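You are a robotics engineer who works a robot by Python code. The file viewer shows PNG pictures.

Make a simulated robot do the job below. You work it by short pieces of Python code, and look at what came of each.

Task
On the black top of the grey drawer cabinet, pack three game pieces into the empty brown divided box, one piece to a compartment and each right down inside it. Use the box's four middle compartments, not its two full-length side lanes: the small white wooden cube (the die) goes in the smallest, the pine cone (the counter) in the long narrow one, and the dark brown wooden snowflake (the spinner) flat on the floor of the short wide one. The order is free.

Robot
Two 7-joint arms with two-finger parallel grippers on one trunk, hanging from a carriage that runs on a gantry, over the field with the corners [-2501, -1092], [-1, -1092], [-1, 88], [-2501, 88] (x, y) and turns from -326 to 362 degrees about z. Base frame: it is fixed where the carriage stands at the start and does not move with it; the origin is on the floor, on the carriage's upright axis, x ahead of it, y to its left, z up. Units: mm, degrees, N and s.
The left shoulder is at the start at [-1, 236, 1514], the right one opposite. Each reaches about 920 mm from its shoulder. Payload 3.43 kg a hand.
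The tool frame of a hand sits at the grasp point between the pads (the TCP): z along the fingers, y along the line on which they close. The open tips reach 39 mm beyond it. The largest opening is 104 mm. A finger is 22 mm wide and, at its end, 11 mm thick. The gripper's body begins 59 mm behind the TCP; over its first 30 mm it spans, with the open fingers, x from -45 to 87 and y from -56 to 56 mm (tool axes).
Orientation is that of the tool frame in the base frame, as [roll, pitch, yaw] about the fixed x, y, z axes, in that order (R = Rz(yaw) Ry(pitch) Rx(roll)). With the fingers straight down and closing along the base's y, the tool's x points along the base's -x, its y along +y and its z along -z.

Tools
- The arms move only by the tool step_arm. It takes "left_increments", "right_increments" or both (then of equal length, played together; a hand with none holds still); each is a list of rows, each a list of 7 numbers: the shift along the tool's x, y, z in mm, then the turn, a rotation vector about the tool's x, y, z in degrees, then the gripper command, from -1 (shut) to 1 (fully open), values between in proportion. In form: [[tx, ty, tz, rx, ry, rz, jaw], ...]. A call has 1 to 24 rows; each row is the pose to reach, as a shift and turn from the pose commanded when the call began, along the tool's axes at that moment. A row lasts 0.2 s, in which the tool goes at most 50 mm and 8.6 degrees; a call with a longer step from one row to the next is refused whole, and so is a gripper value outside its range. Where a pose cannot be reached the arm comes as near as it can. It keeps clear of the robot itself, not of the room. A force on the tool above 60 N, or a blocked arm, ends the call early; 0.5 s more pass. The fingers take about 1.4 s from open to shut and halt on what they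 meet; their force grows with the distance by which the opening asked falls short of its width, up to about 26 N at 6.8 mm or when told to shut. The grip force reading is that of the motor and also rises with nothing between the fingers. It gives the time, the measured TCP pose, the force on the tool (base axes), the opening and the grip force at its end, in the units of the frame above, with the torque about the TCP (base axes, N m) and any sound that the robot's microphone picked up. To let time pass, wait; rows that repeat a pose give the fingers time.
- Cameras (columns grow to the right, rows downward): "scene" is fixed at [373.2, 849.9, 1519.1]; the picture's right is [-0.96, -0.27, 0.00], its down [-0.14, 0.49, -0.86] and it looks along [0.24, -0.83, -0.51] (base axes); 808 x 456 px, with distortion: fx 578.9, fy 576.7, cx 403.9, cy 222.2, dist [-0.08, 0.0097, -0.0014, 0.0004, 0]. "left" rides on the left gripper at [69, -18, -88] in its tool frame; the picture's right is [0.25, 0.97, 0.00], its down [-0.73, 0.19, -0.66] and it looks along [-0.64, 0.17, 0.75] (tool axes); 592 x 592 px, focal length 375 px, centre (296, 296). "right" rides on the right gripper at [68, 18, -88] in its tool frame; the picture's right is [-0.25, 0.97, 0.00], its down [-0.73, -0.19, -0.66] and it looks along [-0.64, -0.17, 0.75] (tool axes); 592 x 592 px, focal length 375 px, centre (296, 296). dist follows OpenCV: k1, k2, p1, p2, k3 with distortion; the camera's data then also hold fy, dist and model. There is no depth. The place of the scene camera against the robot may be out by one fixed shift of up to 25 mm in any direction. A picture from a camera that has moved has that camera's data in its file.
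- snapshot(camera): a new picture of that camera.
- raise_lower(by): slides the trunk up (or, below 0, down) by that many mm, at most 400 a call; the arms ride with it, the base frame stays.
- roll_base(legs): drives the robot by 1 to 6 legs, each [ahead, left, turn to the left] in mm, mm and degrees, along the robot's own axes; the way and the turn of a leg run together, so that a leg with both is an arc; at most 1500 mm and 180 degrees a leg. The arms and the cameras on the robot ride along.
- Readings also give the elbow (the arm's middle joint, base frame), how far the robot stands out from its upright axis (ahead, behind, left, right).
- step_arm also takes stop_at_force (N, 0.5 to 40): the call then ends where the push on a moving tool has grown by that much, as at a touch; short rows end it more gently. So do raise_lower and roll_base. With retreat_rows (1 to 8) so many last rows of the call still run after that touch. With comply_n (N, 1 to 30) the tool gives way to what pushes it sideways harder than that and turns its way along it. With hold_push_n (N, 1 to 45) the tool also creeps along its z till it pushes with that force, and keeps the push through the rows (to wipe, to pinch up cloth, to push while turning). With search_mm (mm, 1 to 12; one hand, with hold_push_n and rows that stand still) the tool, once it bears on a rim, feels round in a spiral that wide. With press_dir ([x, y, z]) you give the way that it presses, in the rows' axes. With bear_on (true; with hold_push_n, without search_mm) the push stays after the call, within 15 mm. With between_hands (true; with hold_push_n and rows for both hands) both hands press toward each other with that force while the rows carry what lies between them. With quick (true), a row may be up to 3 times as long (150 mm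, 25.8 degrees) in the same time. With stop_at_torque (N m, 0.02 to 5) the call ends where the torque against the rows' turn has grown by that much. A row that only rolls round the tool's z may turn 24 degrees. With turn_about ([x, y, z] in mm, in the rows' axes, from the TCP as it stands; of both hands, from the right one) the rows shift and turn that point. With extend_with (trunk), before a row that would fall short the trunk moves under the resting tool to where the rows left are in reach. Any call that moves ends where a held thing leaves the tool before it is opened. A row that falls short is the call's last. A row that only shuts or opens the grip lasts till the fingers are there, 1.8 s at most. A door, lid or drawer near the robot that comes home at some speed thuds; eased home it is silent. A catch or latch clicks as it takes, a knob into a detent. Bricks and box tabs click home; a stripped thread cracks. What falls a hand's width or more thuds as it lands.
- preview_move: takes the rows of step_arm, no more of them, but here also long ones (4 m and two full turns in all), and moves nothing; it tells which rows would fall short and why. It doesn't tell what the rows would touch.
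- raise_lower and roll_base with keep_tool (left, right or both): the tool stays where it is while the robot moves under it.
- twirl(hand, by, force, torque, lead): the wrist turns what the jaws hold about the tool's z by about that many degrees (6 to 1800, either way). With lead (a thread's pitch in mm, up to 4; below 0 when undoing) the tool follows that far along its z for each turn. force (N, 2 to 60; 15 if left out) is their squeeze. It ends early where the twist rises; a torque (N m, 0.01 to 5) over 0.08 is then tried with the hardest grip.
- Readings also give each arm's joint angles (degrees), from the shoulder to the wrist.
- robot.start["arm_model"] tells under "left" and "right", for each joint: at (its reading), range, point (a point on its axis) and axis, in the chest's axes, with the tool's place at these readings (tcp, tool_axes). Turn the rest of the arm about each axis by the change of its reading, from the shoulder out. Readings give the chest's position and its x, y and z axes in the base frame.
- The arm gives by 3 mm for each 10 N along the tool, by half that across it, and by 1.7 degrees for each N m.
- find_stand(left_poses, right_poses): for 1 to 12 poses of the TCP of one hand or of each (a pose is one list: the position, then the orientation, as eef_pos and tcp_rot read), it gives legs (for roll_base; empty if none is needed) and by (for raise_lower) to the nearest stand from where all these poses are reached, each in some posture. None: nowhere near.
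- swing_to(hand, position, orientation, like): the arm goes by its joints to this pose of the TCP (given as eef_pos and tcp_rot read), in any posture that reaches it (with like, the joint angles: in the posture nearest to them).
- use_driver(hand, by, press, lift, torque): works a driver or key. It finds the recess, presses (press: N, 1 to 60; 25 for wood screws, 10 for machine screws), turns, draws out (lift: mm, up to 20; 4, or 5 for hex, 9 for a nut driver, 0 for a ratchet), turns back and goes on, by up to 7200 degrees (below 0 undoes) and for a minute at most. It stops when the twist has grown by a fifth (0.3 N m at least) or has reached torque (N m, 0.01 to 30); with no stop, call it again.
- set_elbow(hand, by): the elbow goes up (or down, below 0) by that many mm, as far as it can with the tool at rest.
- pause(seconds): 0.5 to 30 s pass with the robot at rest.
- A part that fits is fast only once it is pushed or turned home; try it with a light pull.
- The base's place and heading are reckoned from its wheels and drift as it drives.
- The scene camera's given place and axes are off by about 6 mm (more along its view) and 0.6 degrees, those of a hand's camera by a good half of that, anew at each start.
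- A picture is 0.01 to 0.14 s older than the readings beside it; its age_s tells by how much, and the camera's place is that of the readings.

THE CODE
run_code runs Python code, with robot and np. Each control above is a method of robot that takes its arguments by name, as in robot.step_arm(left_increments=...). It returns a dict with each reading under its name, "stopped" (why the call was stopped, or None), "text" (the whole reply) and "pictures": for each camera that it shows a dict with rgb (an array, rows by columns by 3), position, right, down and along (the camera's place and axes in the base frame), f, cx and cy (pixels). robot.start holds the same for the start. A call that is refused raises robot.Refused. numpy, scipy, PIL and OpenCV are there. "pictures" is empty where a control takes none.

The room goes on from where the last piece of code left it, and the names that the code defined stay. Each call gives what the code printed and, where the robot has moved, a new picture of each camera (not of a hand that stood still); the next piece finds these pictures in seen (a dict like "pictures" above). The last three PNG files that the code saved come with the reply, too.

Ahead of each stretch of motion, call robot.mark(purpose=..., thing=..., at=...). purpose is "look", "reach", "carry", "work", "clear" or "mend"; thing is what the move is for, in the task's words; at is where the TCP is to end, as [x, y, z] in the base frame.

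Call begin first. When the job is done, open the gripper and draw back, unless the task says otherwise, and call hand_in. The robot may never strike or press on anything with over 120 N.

Request:
begin()

```text
The code runs in /workdir/runs/start0.
time_s: 0.0
left_eef_pos: [352.7, 196.5, 1206.8]
left_tcp_rot: [179.9, 0.0, 180.0]
left_ft_force: [0.6, -0.1, 0.0]
left_wrist_torque: [-0.01, -0.01, -0.03]
left_gripper_width: 103.7
left_grasp_force: 0.1
left_joint angles: [-6.3, -49.9, 83.9, 80.9, 115.3, 153.4, 121.6]
left_elbow: [-3.0, 235.4, 1297.6]
right_eef_pos: [349.3, -454.6, 1206.9]
right_tcp_rot: [-180.0, 0.1, 180.0]
right_ft_force: [0.2, 0.3, 0.7]
right_wrist_torque: [-0.02, 0.01, 0.01]
right_gripper_width: 104.0
right_grasp_force: 0.1
right_joint angles: [31.9, -29.0, 73.1, 73.1, 108.9, 160.5, 77.0]
right_elbow: [51.4, -267.4, 1282.2]
trunk travel left (down, up): [-528.0, 112.0]
robot x, y, heading: [-2.6, -0.1, -0.2]
stands out: [416.0, 202.0, 314.0, 520.0]
chest position: [-1.3, 0.1, 1513.4]
chest axes: [[1.0, 0.0, 0.0], [0.0, 1.0, 0.0], [0.0, 0.0, 1.0]]
at 0 s; pictures: scene, right, left
```

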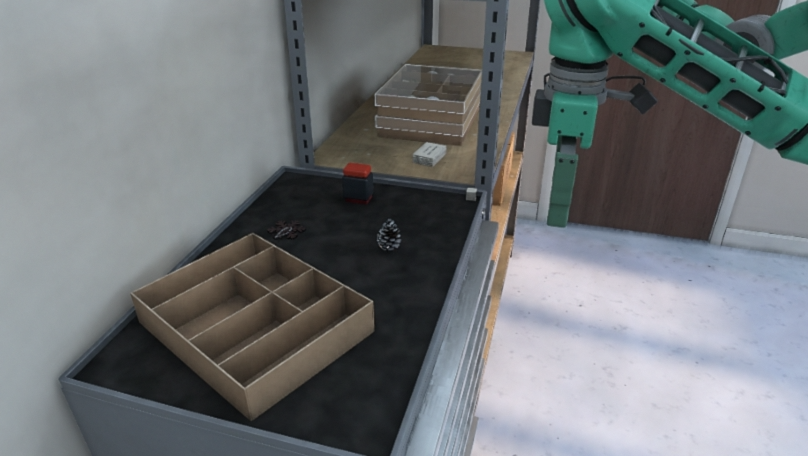

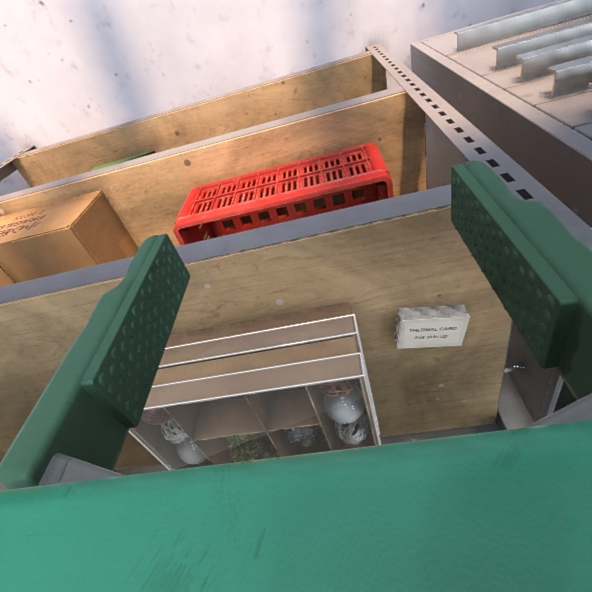

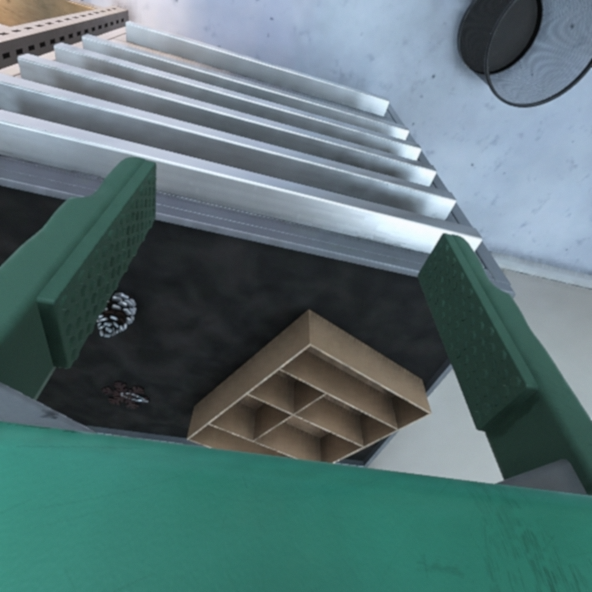

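```python
import cv2, json
from PIL import Image
S=robot.start
print(S.keys())
for k,p in S['pictures'].items():
    print(k,{a:(b if a!='rgb' else b.shape) for a,b in p.items()})
print(S['arm_model'])
P0=S['pictures']
def crop(p,box,sc,name,grid=None):
    im=Image.fromarray(p['rgb']).crop(box)
    im=im.resize((im.width*sc,im.height*sc),Image.BICUBIC)
    im.save(name)
crop(P0['scene'],(110,140,510,440),3,'a.png')
crop(P0['left'],(80,270,450,490),4,'b.png')
```

```text
dict_keys(['stopped', 'text', 'time_s', 'left_eef_pos', 'left_tcp_rot', 'left_ft_force', 'left_wrist_torque', 'left_gripper_width', 'left_grasp_force', 'left_joint angles', 'left_elbow', 'right_eef_pos', 'right_tcp_rot', 'right_ft_force', 'right_wrist_torque', 'right_gripper_width', 'right_grasp_force', 'right_joint angles', 'right_elbow', 'trunk travel left (down, up)', 'robot x, y, heading', 'stands out', 'chest position', 'chest axes', 'pictures', 'arm_model'])
scene {'position': array([ 373.2,  849.9, 1519.1]), 'right': array([-0.9617, -0.2741,  0.    ]), 'down': array([-0.1393,  0.4885, -0.8614]), 'along': array([ 0.2361, -0.8284, -0.508 ]), 'f': 578.9, 'cx': 403.9, 'cy': 222.2, 'fy': 576.7, 'dist': array([-0.08  ,  0.0097, -0.0014,  0.0004,  0.    ]), 'model': 'radial', 'age_s': 0.087, 'rgb': (456, 808, 3)}
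right {'position': array([ 282.1, -437.4, 1295.5]), 'right': array([2.534e-01, 9.673e-01, 9.000e-04]), 'down': array([ 0.729 , -0.1916,  0.6572]), 'along': array([ 0.6359, -0.1659, -0.7537]), 'f': 375.0, 'cx': 296.0, 'cy': 296.0, 'age_s': 0.033, 'rgb': (592, 592, 3)}
left {'position': array([ 283.5,  179.8, 1294.8]), 'right': array([-0.2524,  0.9676,  0.0021]), 'down': array([0.729 , 0.1888, 0.658 ]), 'along': array([ 0.6363,  0.1676, -0.753 ]), 'f': 375.0, 'cx': 296.0, 'cy': 296.0, 'age_s': 0.037, 'rgb': (592, 592, 3)}
{'left': {'at': [-6.34, -49.95, 83.95, 80.86, 115.28, 153.42, 121.62], 'range': [[-107.0, 107.0], [-66.0, 124.0], [-26.0, 95.0], [2.0, 147.0], [-164.0, 164.0], [-164.0, 164.0], [-172.0, 172.0]], 'point': [[0.0, 235.9, 102.8], [0.0, 235.9, 0.0], [-123.0, 249.6, -104.0], [-2.2, 236.2, -217.1], [122.1, 222.3, -200.5], [353.0, 196.7, -92.8], [353.1, 196.7, -162.8]], 'axis': [[0.0, 0.0, 1.0], [-0.1104, -0.9939, 0.0], [-0.1104, -0.9939, 0.0], [-0.1104, -0.9939, 0.0], [-0.9018, 0.1001, -0.4205], [-0.7374, 0.4539, 0.5001], [-0.0001, 0.0, 1.0]], 'slides': [False, False, False, False, False, False, False], 'tcp': [353.1, 196.7, -307.3], 'tool_axes': [[-1.0, 0.0, -0.0001], [0.0, 1.0, 0.0], [0.0001, 0.0, -1.0]]}, 'right': {'at': [31.93, -28.99, 73.11, 73.06, 108.94, 160.52, 77.01], 'range': [[-107.0, 107.0], [-66.0, 124.0], [-26.0, 95.0], [2.0, 147.0], [-164.0, 164.0], [-164.0, 164.0], [-172.0, 172.0]], 'point': [[0.0, -235.9, 102.8], [0.0, -235.9, 0.0], [-66.5, -194.5, -141.4], [51.9, -268.2, -231.4], [157.4, -334.0, -209.7], [350.8, -454.5, -92.7], [350.8, -454.5, -162.7]], 'axis': [[0.0, 0.0, -1.0], [-0.5288, -0.8487, 0.0], [-0.5288, -0.8487, 0.0], [-0.5288, -0.8487, 0.0], [0.755, -0.4704, 0.4568], [0.8438, -0.1946, -0.5001], [0.0001, 0.0, -1.0]], 'slides': [False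, False, False, False, False, False, False], 'tcp': [350.8, -454.5, -307.2], 'tool_axes': [[-1.0, -0.0001, -0.0001], [-0.0001, 1.0, 0.0], [0.0001, 0.0, -1.0]]}}
at 0 s; pictures: a.png, b.png
```

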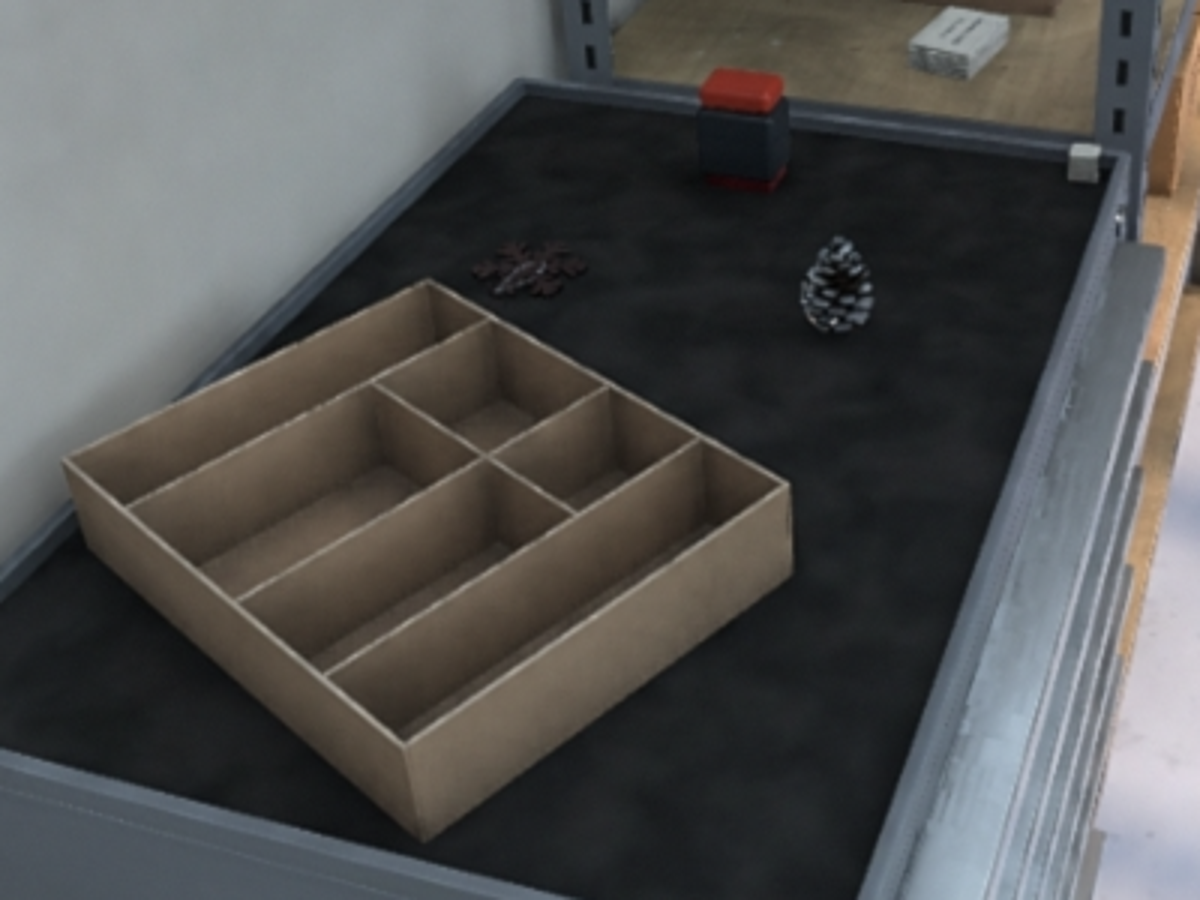

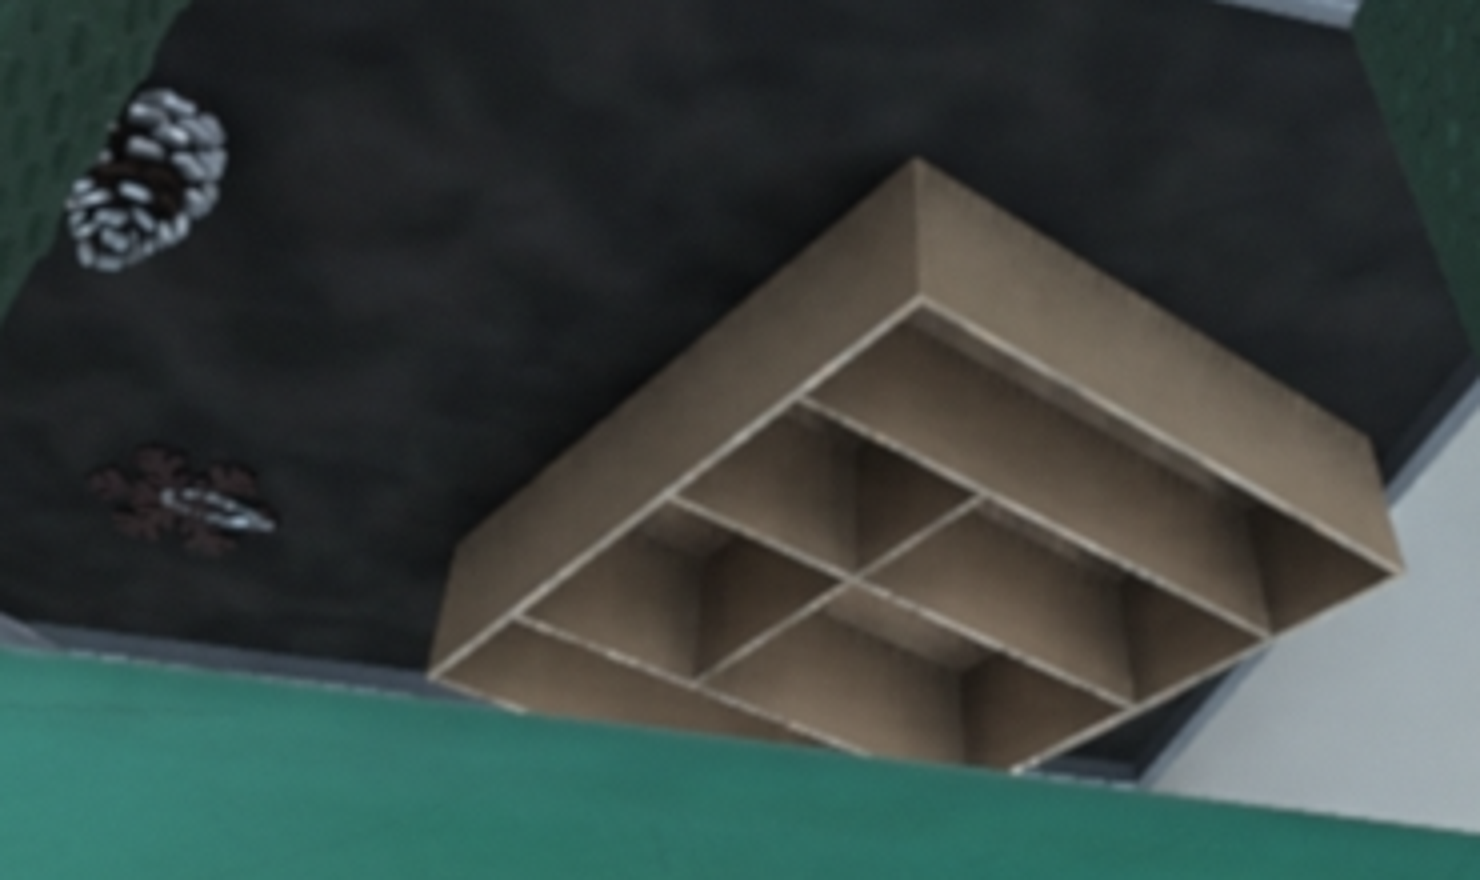

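```python
from scipy.spatial.transform import Rotation as Rot
from scipy.optimize import least_squares
np.set_printoptions(precision=1,suppress=True,linewidth=150)
def ray(p,u,v):
    if 'dist' in p:
        K=np.array([[p['f'],0,p['cx']],[0,p['fy'],p['cy']],[0,0,1]])
        x,y=cv2.undistortPoints(np.array([[[u,v]]],float),K,np.array(p['dist']))[0,0]
    else: x,y=(u-p['cx'])/p['f'],(v-p['cy'])/p['f']
    d=p['along']+x*p['right']+y*p['down']
    return np.array(p['position'],float),d/np.linalg.norm(d)
def proj(p,X):
    X=np.atleast_2d(X)-p['position']
    z=X@p['along'];x=X@p['right']/z;y=X@p['down']/z
    if 'dist' in p:
        k1,k2,p1,p2,k3=p['dist'];r2=x*x+y*y;k=1+k1*r2+k2*r2*r2
        x,y=x*k+2*p1*x*y+p2*(r2+2*x*x),y*k+p1*(r2+2*y*y)+2*p2*x*y
    return np.stack([p['cx']+p['f']*x,p['cy']+p.get('fy',p['f'])*y],1)
def tri(rs):
    A=np.zeros((3,3));b=np.zeros(3)
    for o,d in rs:
        M=np.eye(3)-np.outer(d,d);A+=M;b+=M@o
    X=np.linalg.solve(A,b)
    return X,[round(float(np.linalg.norm(np.cross(X-o,d))),1) for o,d in rs]
def onz(p,u,v,z):
    o,d=ray(p,u,v);return o+d*(z-o[2])/d[2]
sc=dict(A=(789,483),Ab=(793,573),B=(429,280),D=(405,746),Db=(423,840),j1=(699,437),j2=(608,385),j3=(491,318),X=(487,456),x1=(575,513),x3=(372,381),k1=(325,675),k2=(238,601),C=(65,460),k3=(128,507),cone=(837,290),conetop=(840,240),snow=(530,269))
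lf=dict(A=(921,297),Ab=(917,158),B=(431,678),D=(1402,572),Db=(1368,440),j1=(799,398),j2=(670,495),j3=(517,617),X=(852,577),x1=(983,497),x3=(697,684),k1=(1270,636),k2=(1133,706),cone=(150,175),conetop=(113,240),snow=(180,501))
sc={k:(110+u/3,140+v/3) for k,(u,v) in sc.items()}
lf={k:(80+u/4,270+v/4) for k,(u,v) in lf.items()}
for k in lf:
    print(k,*tri([ray(P0['scene'],*sc[k]),ray(P0['left'],*lf[k])]))
crop(P0['scene'],(430,160,520,230),12,'a.png')
def cropg(p,box,s,name,g=0.55):
    im=(255*(p['rgb']/255.)**g).astype(np.uint8)
    im=Image.fromarray(im).crop(box); im.resize((im.width*s,im.height*s),Image.BICUBIC).save(name)
cropg(P0['scene'],(250,200,420,270),8,'b.png')
crop(P0['right'],(400,0,592,440),3,'c.png')
```

```text
A [ 578.2  270.5 1028.5] [5.5, 5.5]
Ab [577.3 270.5 975.4] [5.8, 5.8]
B [ 822.7  156.7 1026.5] [5.2, 5.2]
D [ 667.1  460.7 1028.6] [4.4, 4.4]
Db [666.4 462.1 977.1] [5.2, 5.2]
j1 [ 630.2  248.8 1027.6] [5.5, 5.5]
j2 [ 688.8  221.  1026.7] [5.6, 5.6]
j3 [ 772.2  182.4 1027. ] [5.3, 5.3]
X [ 720.7  287.9 1025.9] [5.2, 5.2]
x1 [ 663.4  315.4 1027.4] [4.9, 4.9]
x3 [ 802.7  250.6 1026.8] [5.4, 5.4]
k1 [ 716.1  436.5 1028.2] [4.6, 4.6]
k2 [ 774.6  408.9 1028. ] [4.4, 4.4]
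cone [622.   57.5 994. ] [6.7, 6.7]
conetop [ 619.1   57.4 1024.8] [9.0, 9.0]
snow [819.4  51.6 972.1] [5.7, 5.7]
at 0 s; pictures: a.png, b.png, c.png
```

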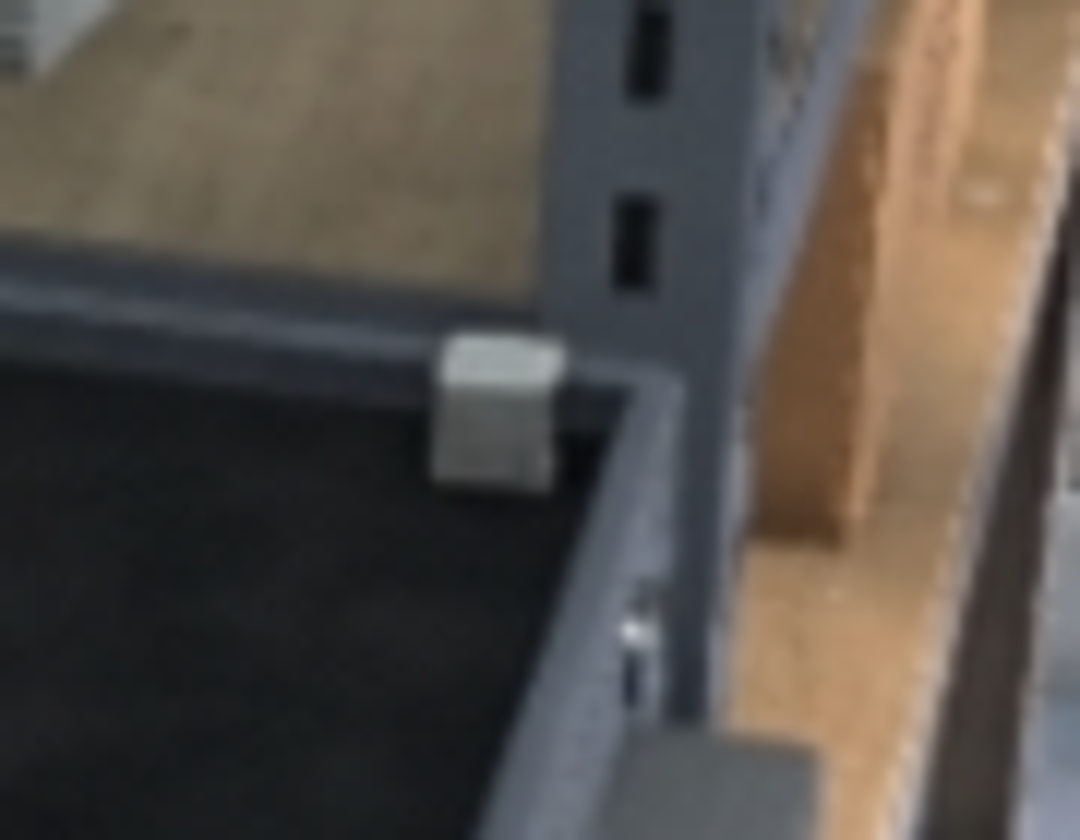

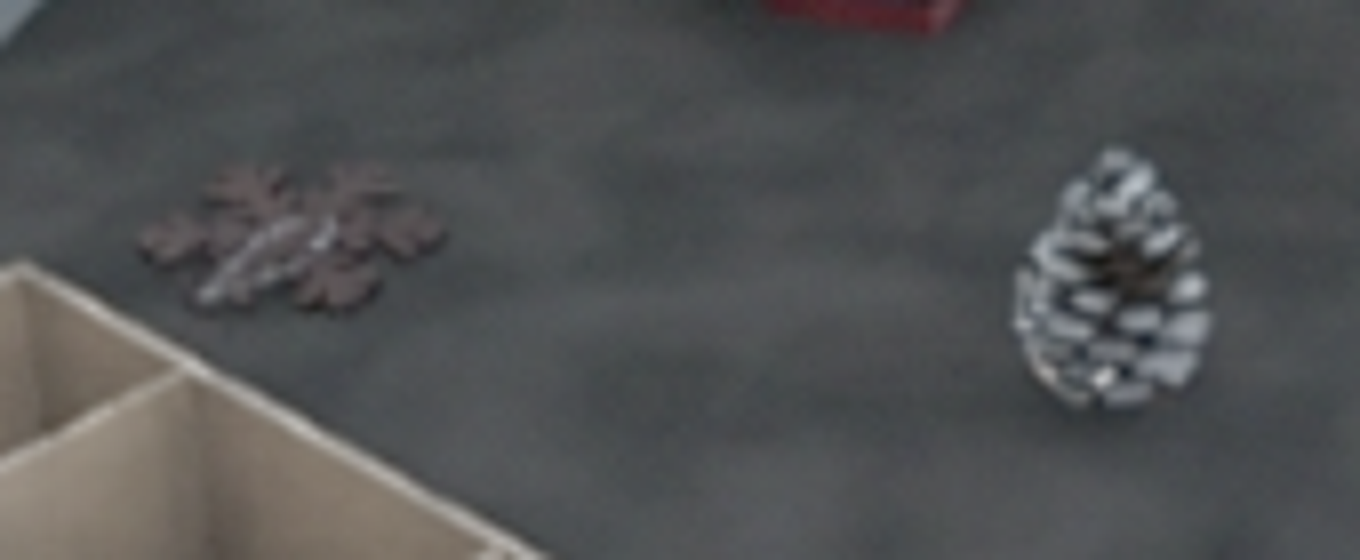

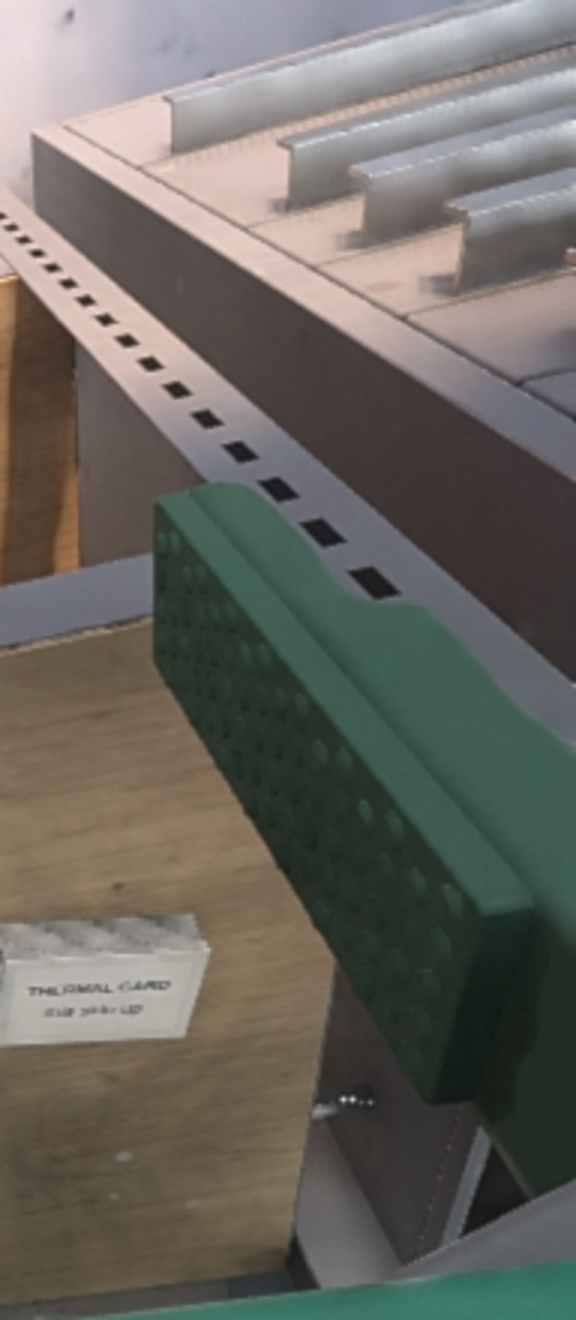

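```python
def overlay(p,box,s,name,pts=(),lines=(),g=0.7):
    im=(255*(p['rgb']/255.)**g).astype(np.uint8)
    im=Image.fromarray(im).crop(box); im=np.array(im.resize((im.width*s,im.height*s),Image.BICUBIC))
    f=lambda X:tuple(int(round(a)) for a in (proj(p,np.array(X,float))[0]-box[:2])*s)
    for X in pts: cv2.circle(im,f(X),3,(255,0,0),-1)
    for a,b in lines: cv2.line(im,f(a),f(b),(255,255,0),1)
    Image.fromarray(im).save(name)
T=np.array(S['left_eef_pos'])
pts=[T+[sx*11,sy*yy,-39] for sx in(-1,1) for sy in (-1,1) for yy in (52,63)]
overlay(P0['scene'],(510,60,680,240),6,'a.png',pts+[P0['left']['position']])
ps=P0['scene']
for n,(u,v,z) in dict(cubeL=(430+433/12,160+486/12,974),cubeR=(430+550/12,160+490/12,974),rimcorner=(430+660/12,160+375/12,986),post1=(430+538/12,160+315/12,986),c2=(285,168,986),c3=(62,379,986),stamp=(357,204,974)).items():
    print(n,onz(ps,u,v,z))
pts=[T+[sx*11,sy*52,-39] for sx in(-1,1) for sy in (-1,1)]
overlay(P0['left'],(0,0,592,592),2,'b.png',pts)
crop(ps,(270,0,560,230),4,'c.png')
```

```text
cubeL [ 531.3 -154.5  974. ]
cubeR [ 512.5 -158.4  974. ]
rimcorner [ 498.7 -181.3  986. ]
post1 [ 522.  -197.5  986. ]
c2 [ 932.3 -171.8  986. ]
c3 [930.8 479.3 986. ]
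stamp [734.2 -81.6 974. ]
at 0 s; pictures: a.png, b.png, c.png
```

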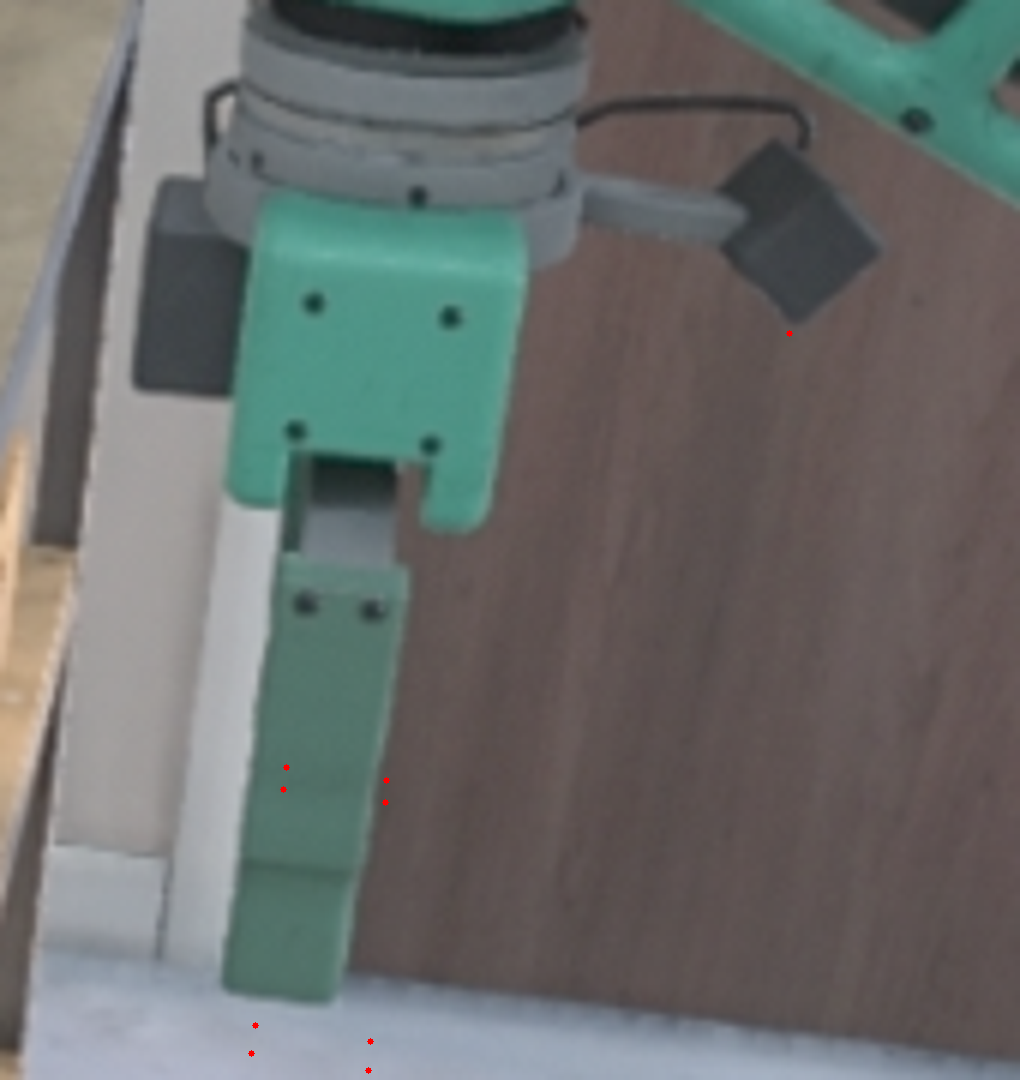

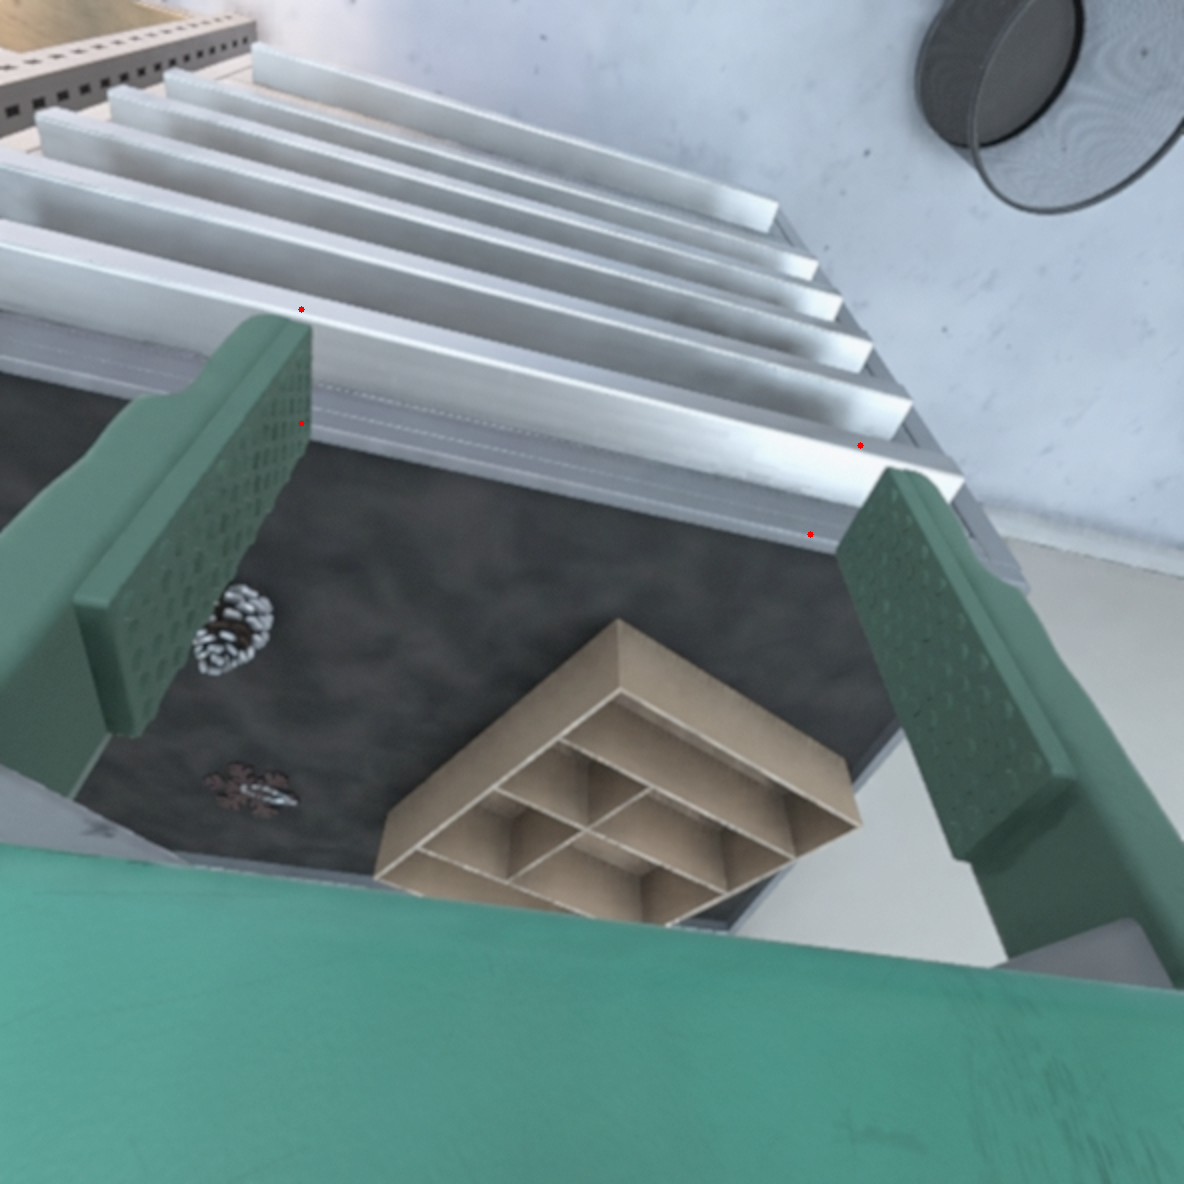

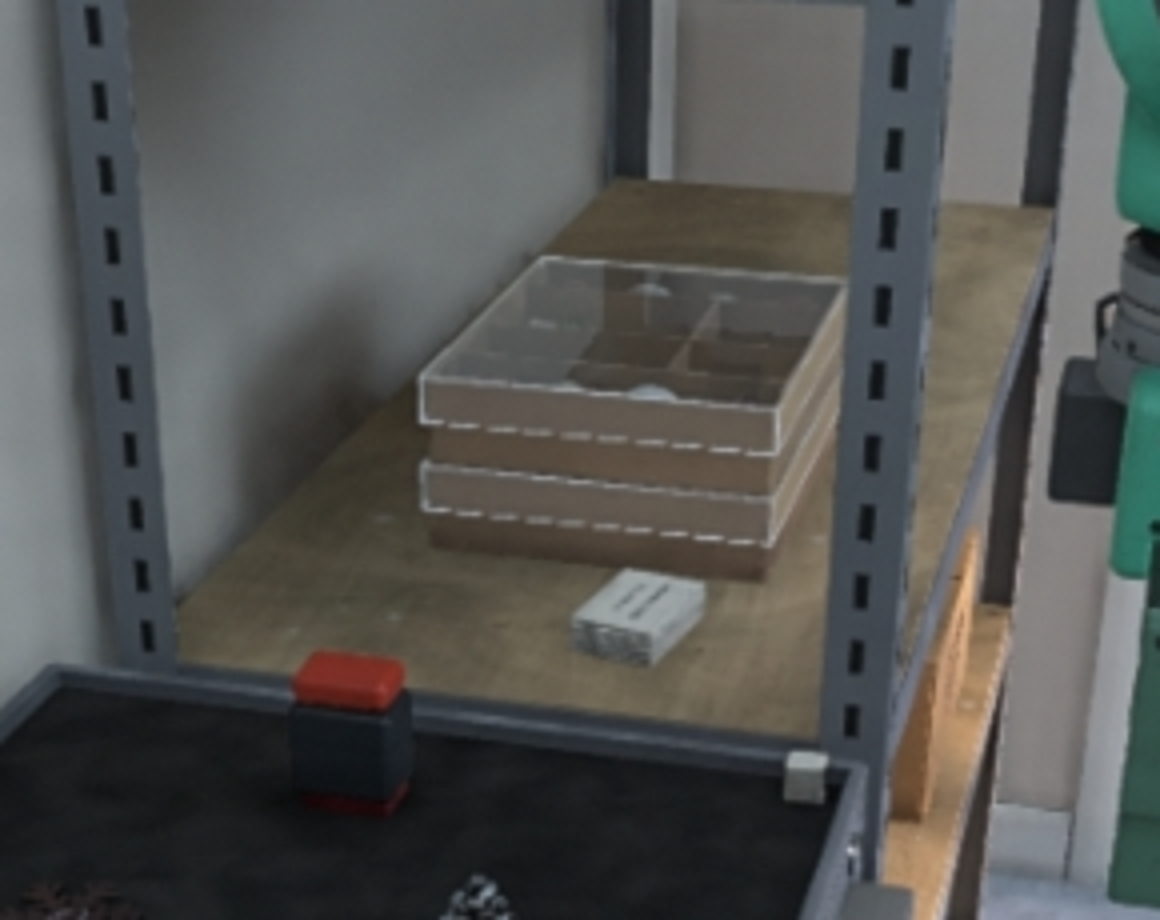

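```python
cropg(P0['left'],(0,140,200,440),4,'a.png',0.7)
cropg(P0['left'],(400,220,592,500),4,'b.png',0.7)
cropg(P0['right'],(350,20,592,260),5,'c.png',0.9)
```

```text
at 0 s; pictures: a.png, b.png, c.png
```

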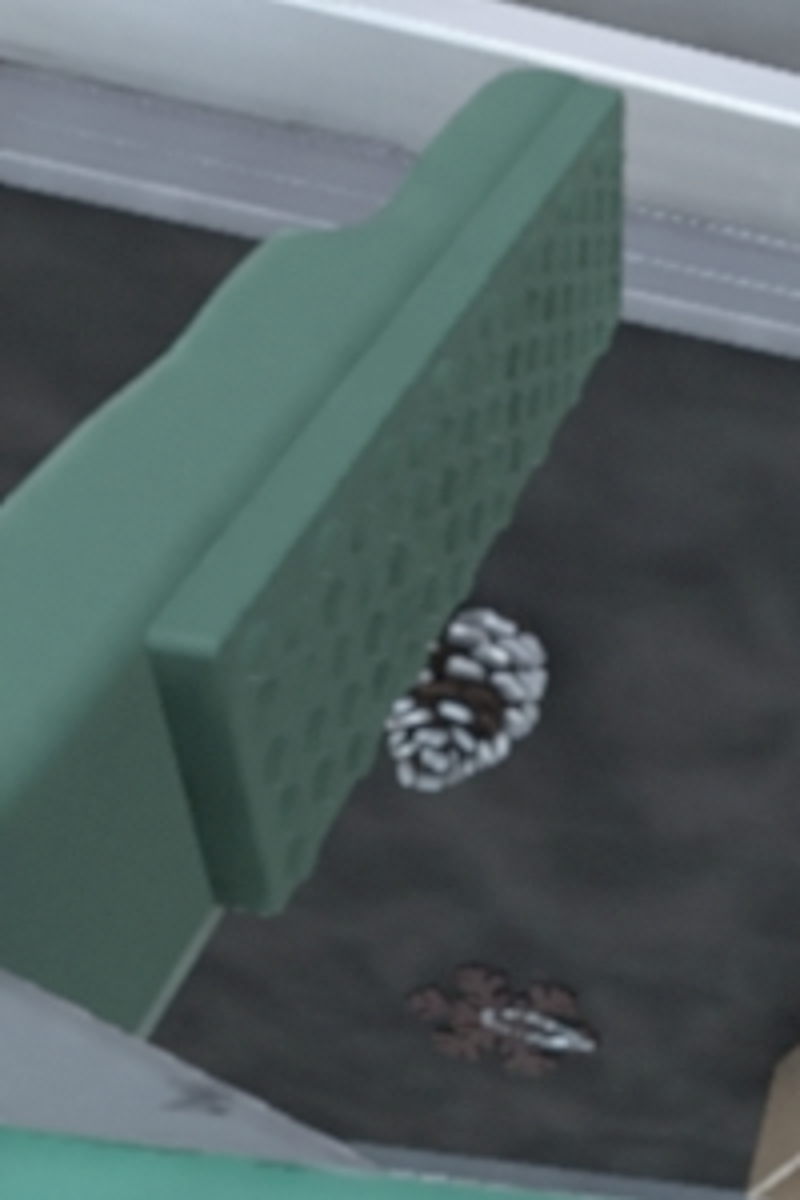

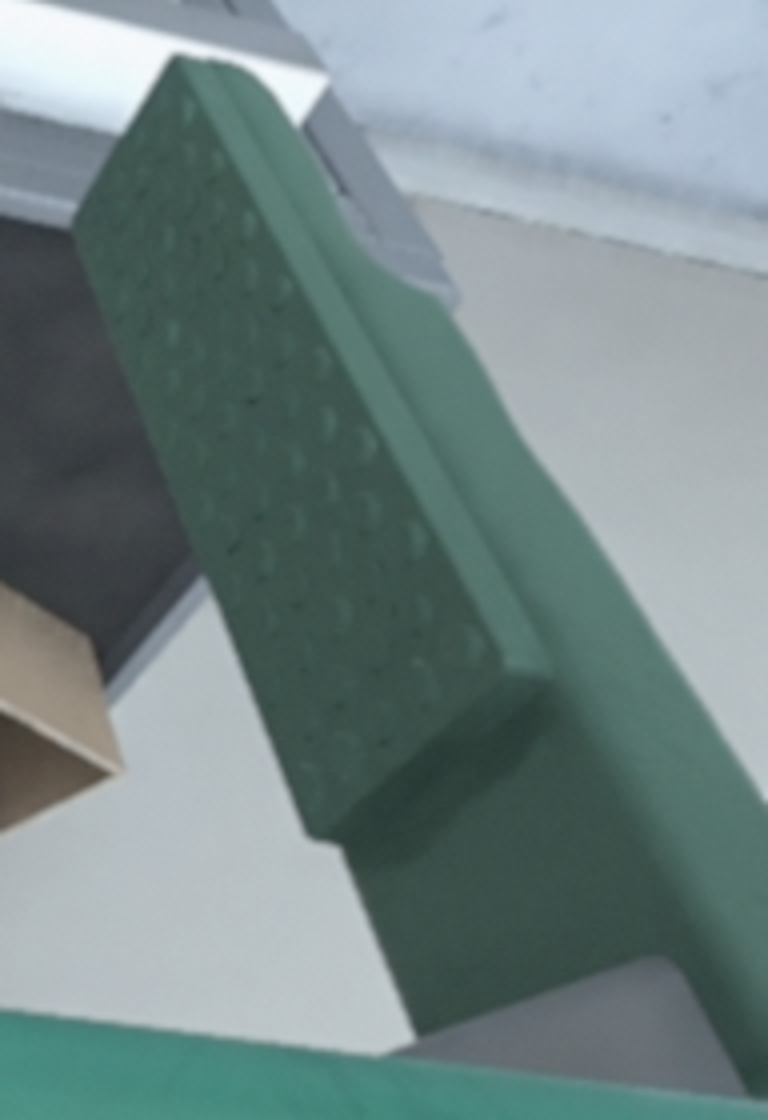

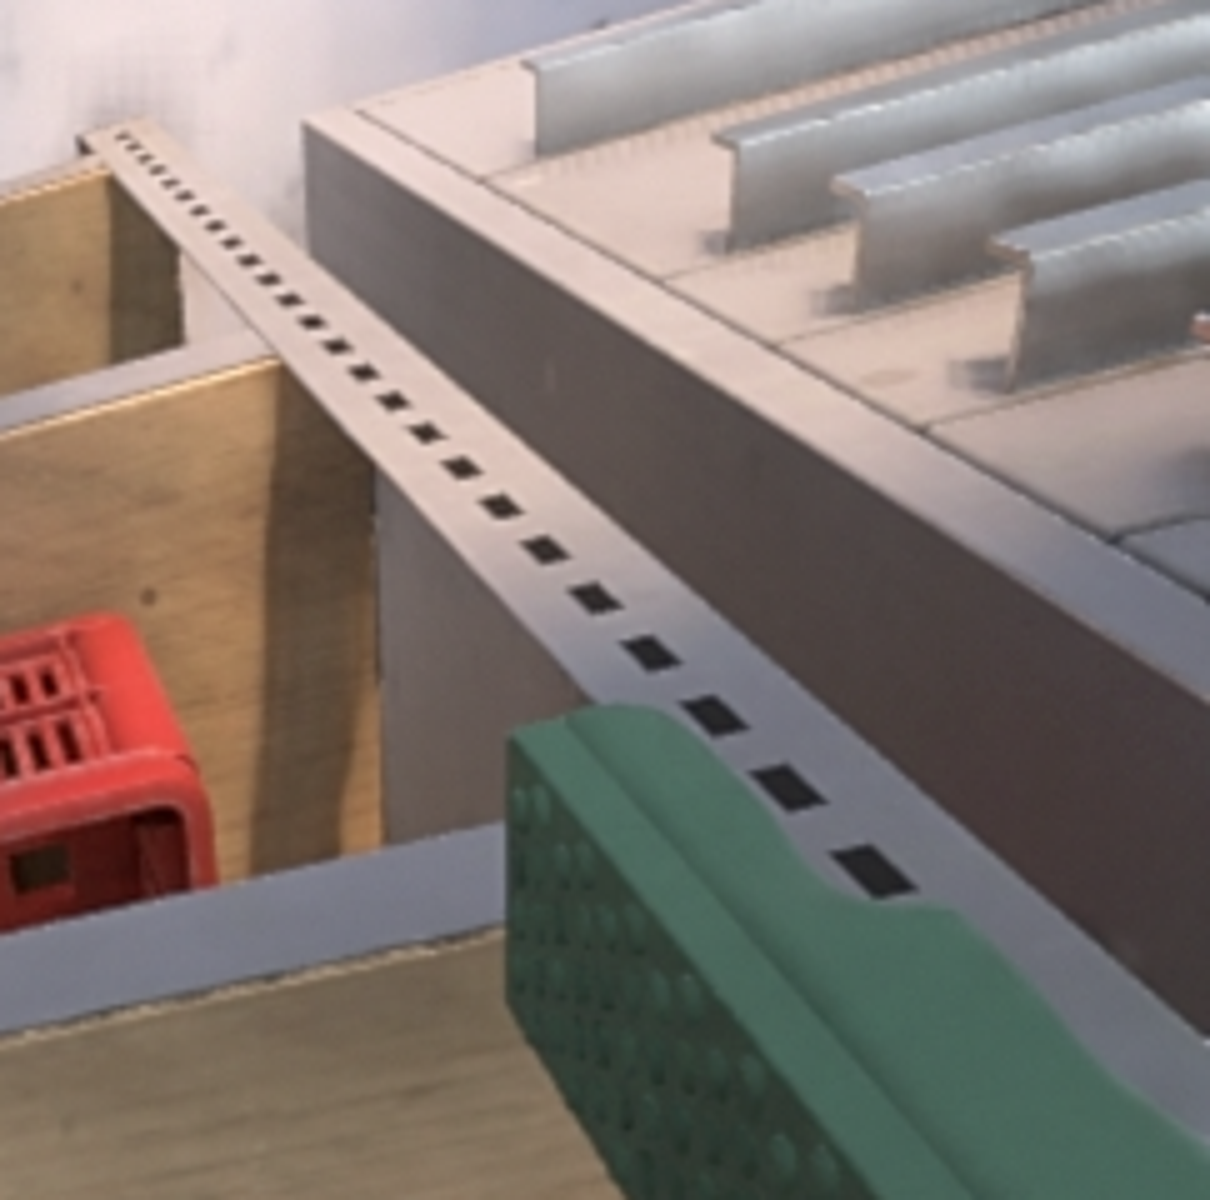

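```python
def RT(r,h='left'):
    return Rot.from_euler('xyz',r[h+'_tcp_rot'],degrees=True).as_matrix(),np.array(r[h+'_eef_pos'],float)
R0,T0=RT(S)
pl=P0['left']
ct=dict(position=R0.T@(pl['position']-T0),right=R0.T@pl['right'],down=R0.T@pl['down'],along=R0.T@pl['along'],f=375.,cx=296.,cy=296.)
print(ct['position'])
def adj(p,d):
    M=np.stack([p['right'],p['down'],p['along']],1)
    q=dict(p);q['position']=p['position']+M@d[:3]
    M2=M@Rot.from_rotvec(np.radians(d[3:6])).as_matrix()
    q['right'],q['down'],q['along']=M2.T
    return q
fo=np.array([(622/4,140+90/4),(622/4,140+330/4),(218/4,140+645/4),(278/4,140+918/4),(400+177/4,220+52/4),(400+72/4,220+222/4),(400+505/4,220+672/4),(400+308/4,220+840/4)])
def fmodel(w,zt,zb,hw=52):
    return np.array([[w,-hw,zt],[-w,-hw,zt],[w,-hw,zb],[-w,-hw,zb],[w,hw,zt],[-w,hw,zt],[w,hw,zb],[-w,hw,zb]])
def res(x):
    return np.r_[(proj(adj(ct,x),fmodel(*x[6:10]))-fo).ravel()/0.7,x[:3]/3,x[3:6]/0.3,(x[6]-11)/0.5,(x[7]-39)/0.7,(x[9]-52)/0.5]
o=least_squares(res,np.r_[np.zeros(6),11,39,-20,52]);print(np.round(o.x,2).tolist(),o.fun)
dl=o.x[:6];c=adj(ct,dl);print(c['position'])
for U,V in [(622,90),(575,76),(530,70),(495,80),(420,150),(380,215),(340,232),(275,235),(215,290),(175,350),(100,410),(0,505)]:
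    oo,d=ray(c,U/4,140+V/4);X=oo+d*(11-oo[0])/d[0];print('thick',round(-X[1]-52,1),'from tip',round(39-X[2],1))
for U,V in [(177,52),(240,66),(280,100),(330,190),(365,255),(440,295),(480,355),(520,435),(590,520),(768,800)]:
    oo,d=ray(c,400+U/4,220+V/4);X=oo+d*(11-oo[0])/d[0];print('R thick',round(X[1]-52,1),'from tip',round(39-X[2],1))
pr=P0['right']
print('post',onz(pr,350+150/5,20+118/5,0),onz(pr,350+80/5,20+138/5,0))
for U,V in [(305,122),(1210,705)]:
    oo,d=ray(pr,350+U/5,20+V/5);print('cab',oo+d*(497-oo[0])/d[0])
for U,V in [(150,118),(1210,1040)]:
    oo,d=ray(pr,350+U/5,20+V/5);print('post',oo+d*(490-oo[0])/d[0])
for U,V in [(820,740),(888,740),(865,0),(940,0)]:
    oo,d=ray(ps,270+U/4,V/4);print('post s',oo+d*(-250-oo[1])/d[1])
```

```text
[ 69.2 -16.5 -88. ]
[-2.21, -4.3, 3.54, -0.09, -0.47, -0.15, 10.79, 38.7, -29.25, 52.36] [ 0.6  1.6 -0.3 -3.9 -0.3  1.3  0.2 -0.  -0.3  0.3 -0.5  2.3  1.1 -3.1 -0.9  1.5 -0.7 -1.4  1.2 -0.3 -1.6 -0.5 -0.4 -0.4  0.7]
[ 69.5 -18.9 -82.5]
thick 0.6 from tip 0.0
thick 4.5 from tip -0.5
thick 7.8 from tip 0.4
thick 9.4 from tip 3.6
thick 10.0 from tip 17.2
thick 9.0 from tip 27.0
thick 10.2 from tip 30.2
thick 13.4 from tip 32.2
thick 13.6 from tip 39.6
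thick 12.7 from tip 46.2
thick 13.4 from tip 52.8
thick 13.6 from tip 61.5
R thick 0.2 from tip 0.6
R thick 6.9 from tip 0.3
R thick 9.2 from tip 5.1
R thick 8.6 from tip 19.1
R thick 8.1 from tip 27.9
R thick 13.4 from tip 31.3
R thick 13.5 from tip 38.2
R thick 12.4 from tip 46.8
R thick 13.8 from tip 54.4
R thick 13.6 from tip 75.3
post [ 500.9 -242.7    0. ] [ 500.4 -283.1    0. ]
cab [ 497.  -189.2  152.2]
cab [ 497.  -187.6  924.7]
post [ 490.  -252.4   64.7]
post [ 490.  -250.6 1037.8]
post s [ 529.3 -250.   962.3]
post s [ 493.3 -250.   967.3]
post s [ 531.1 -250.  1340.2]
post s [ 497.2 -250.  1342. ]
at 0 s; pictures: none, as the robot has not moved
```

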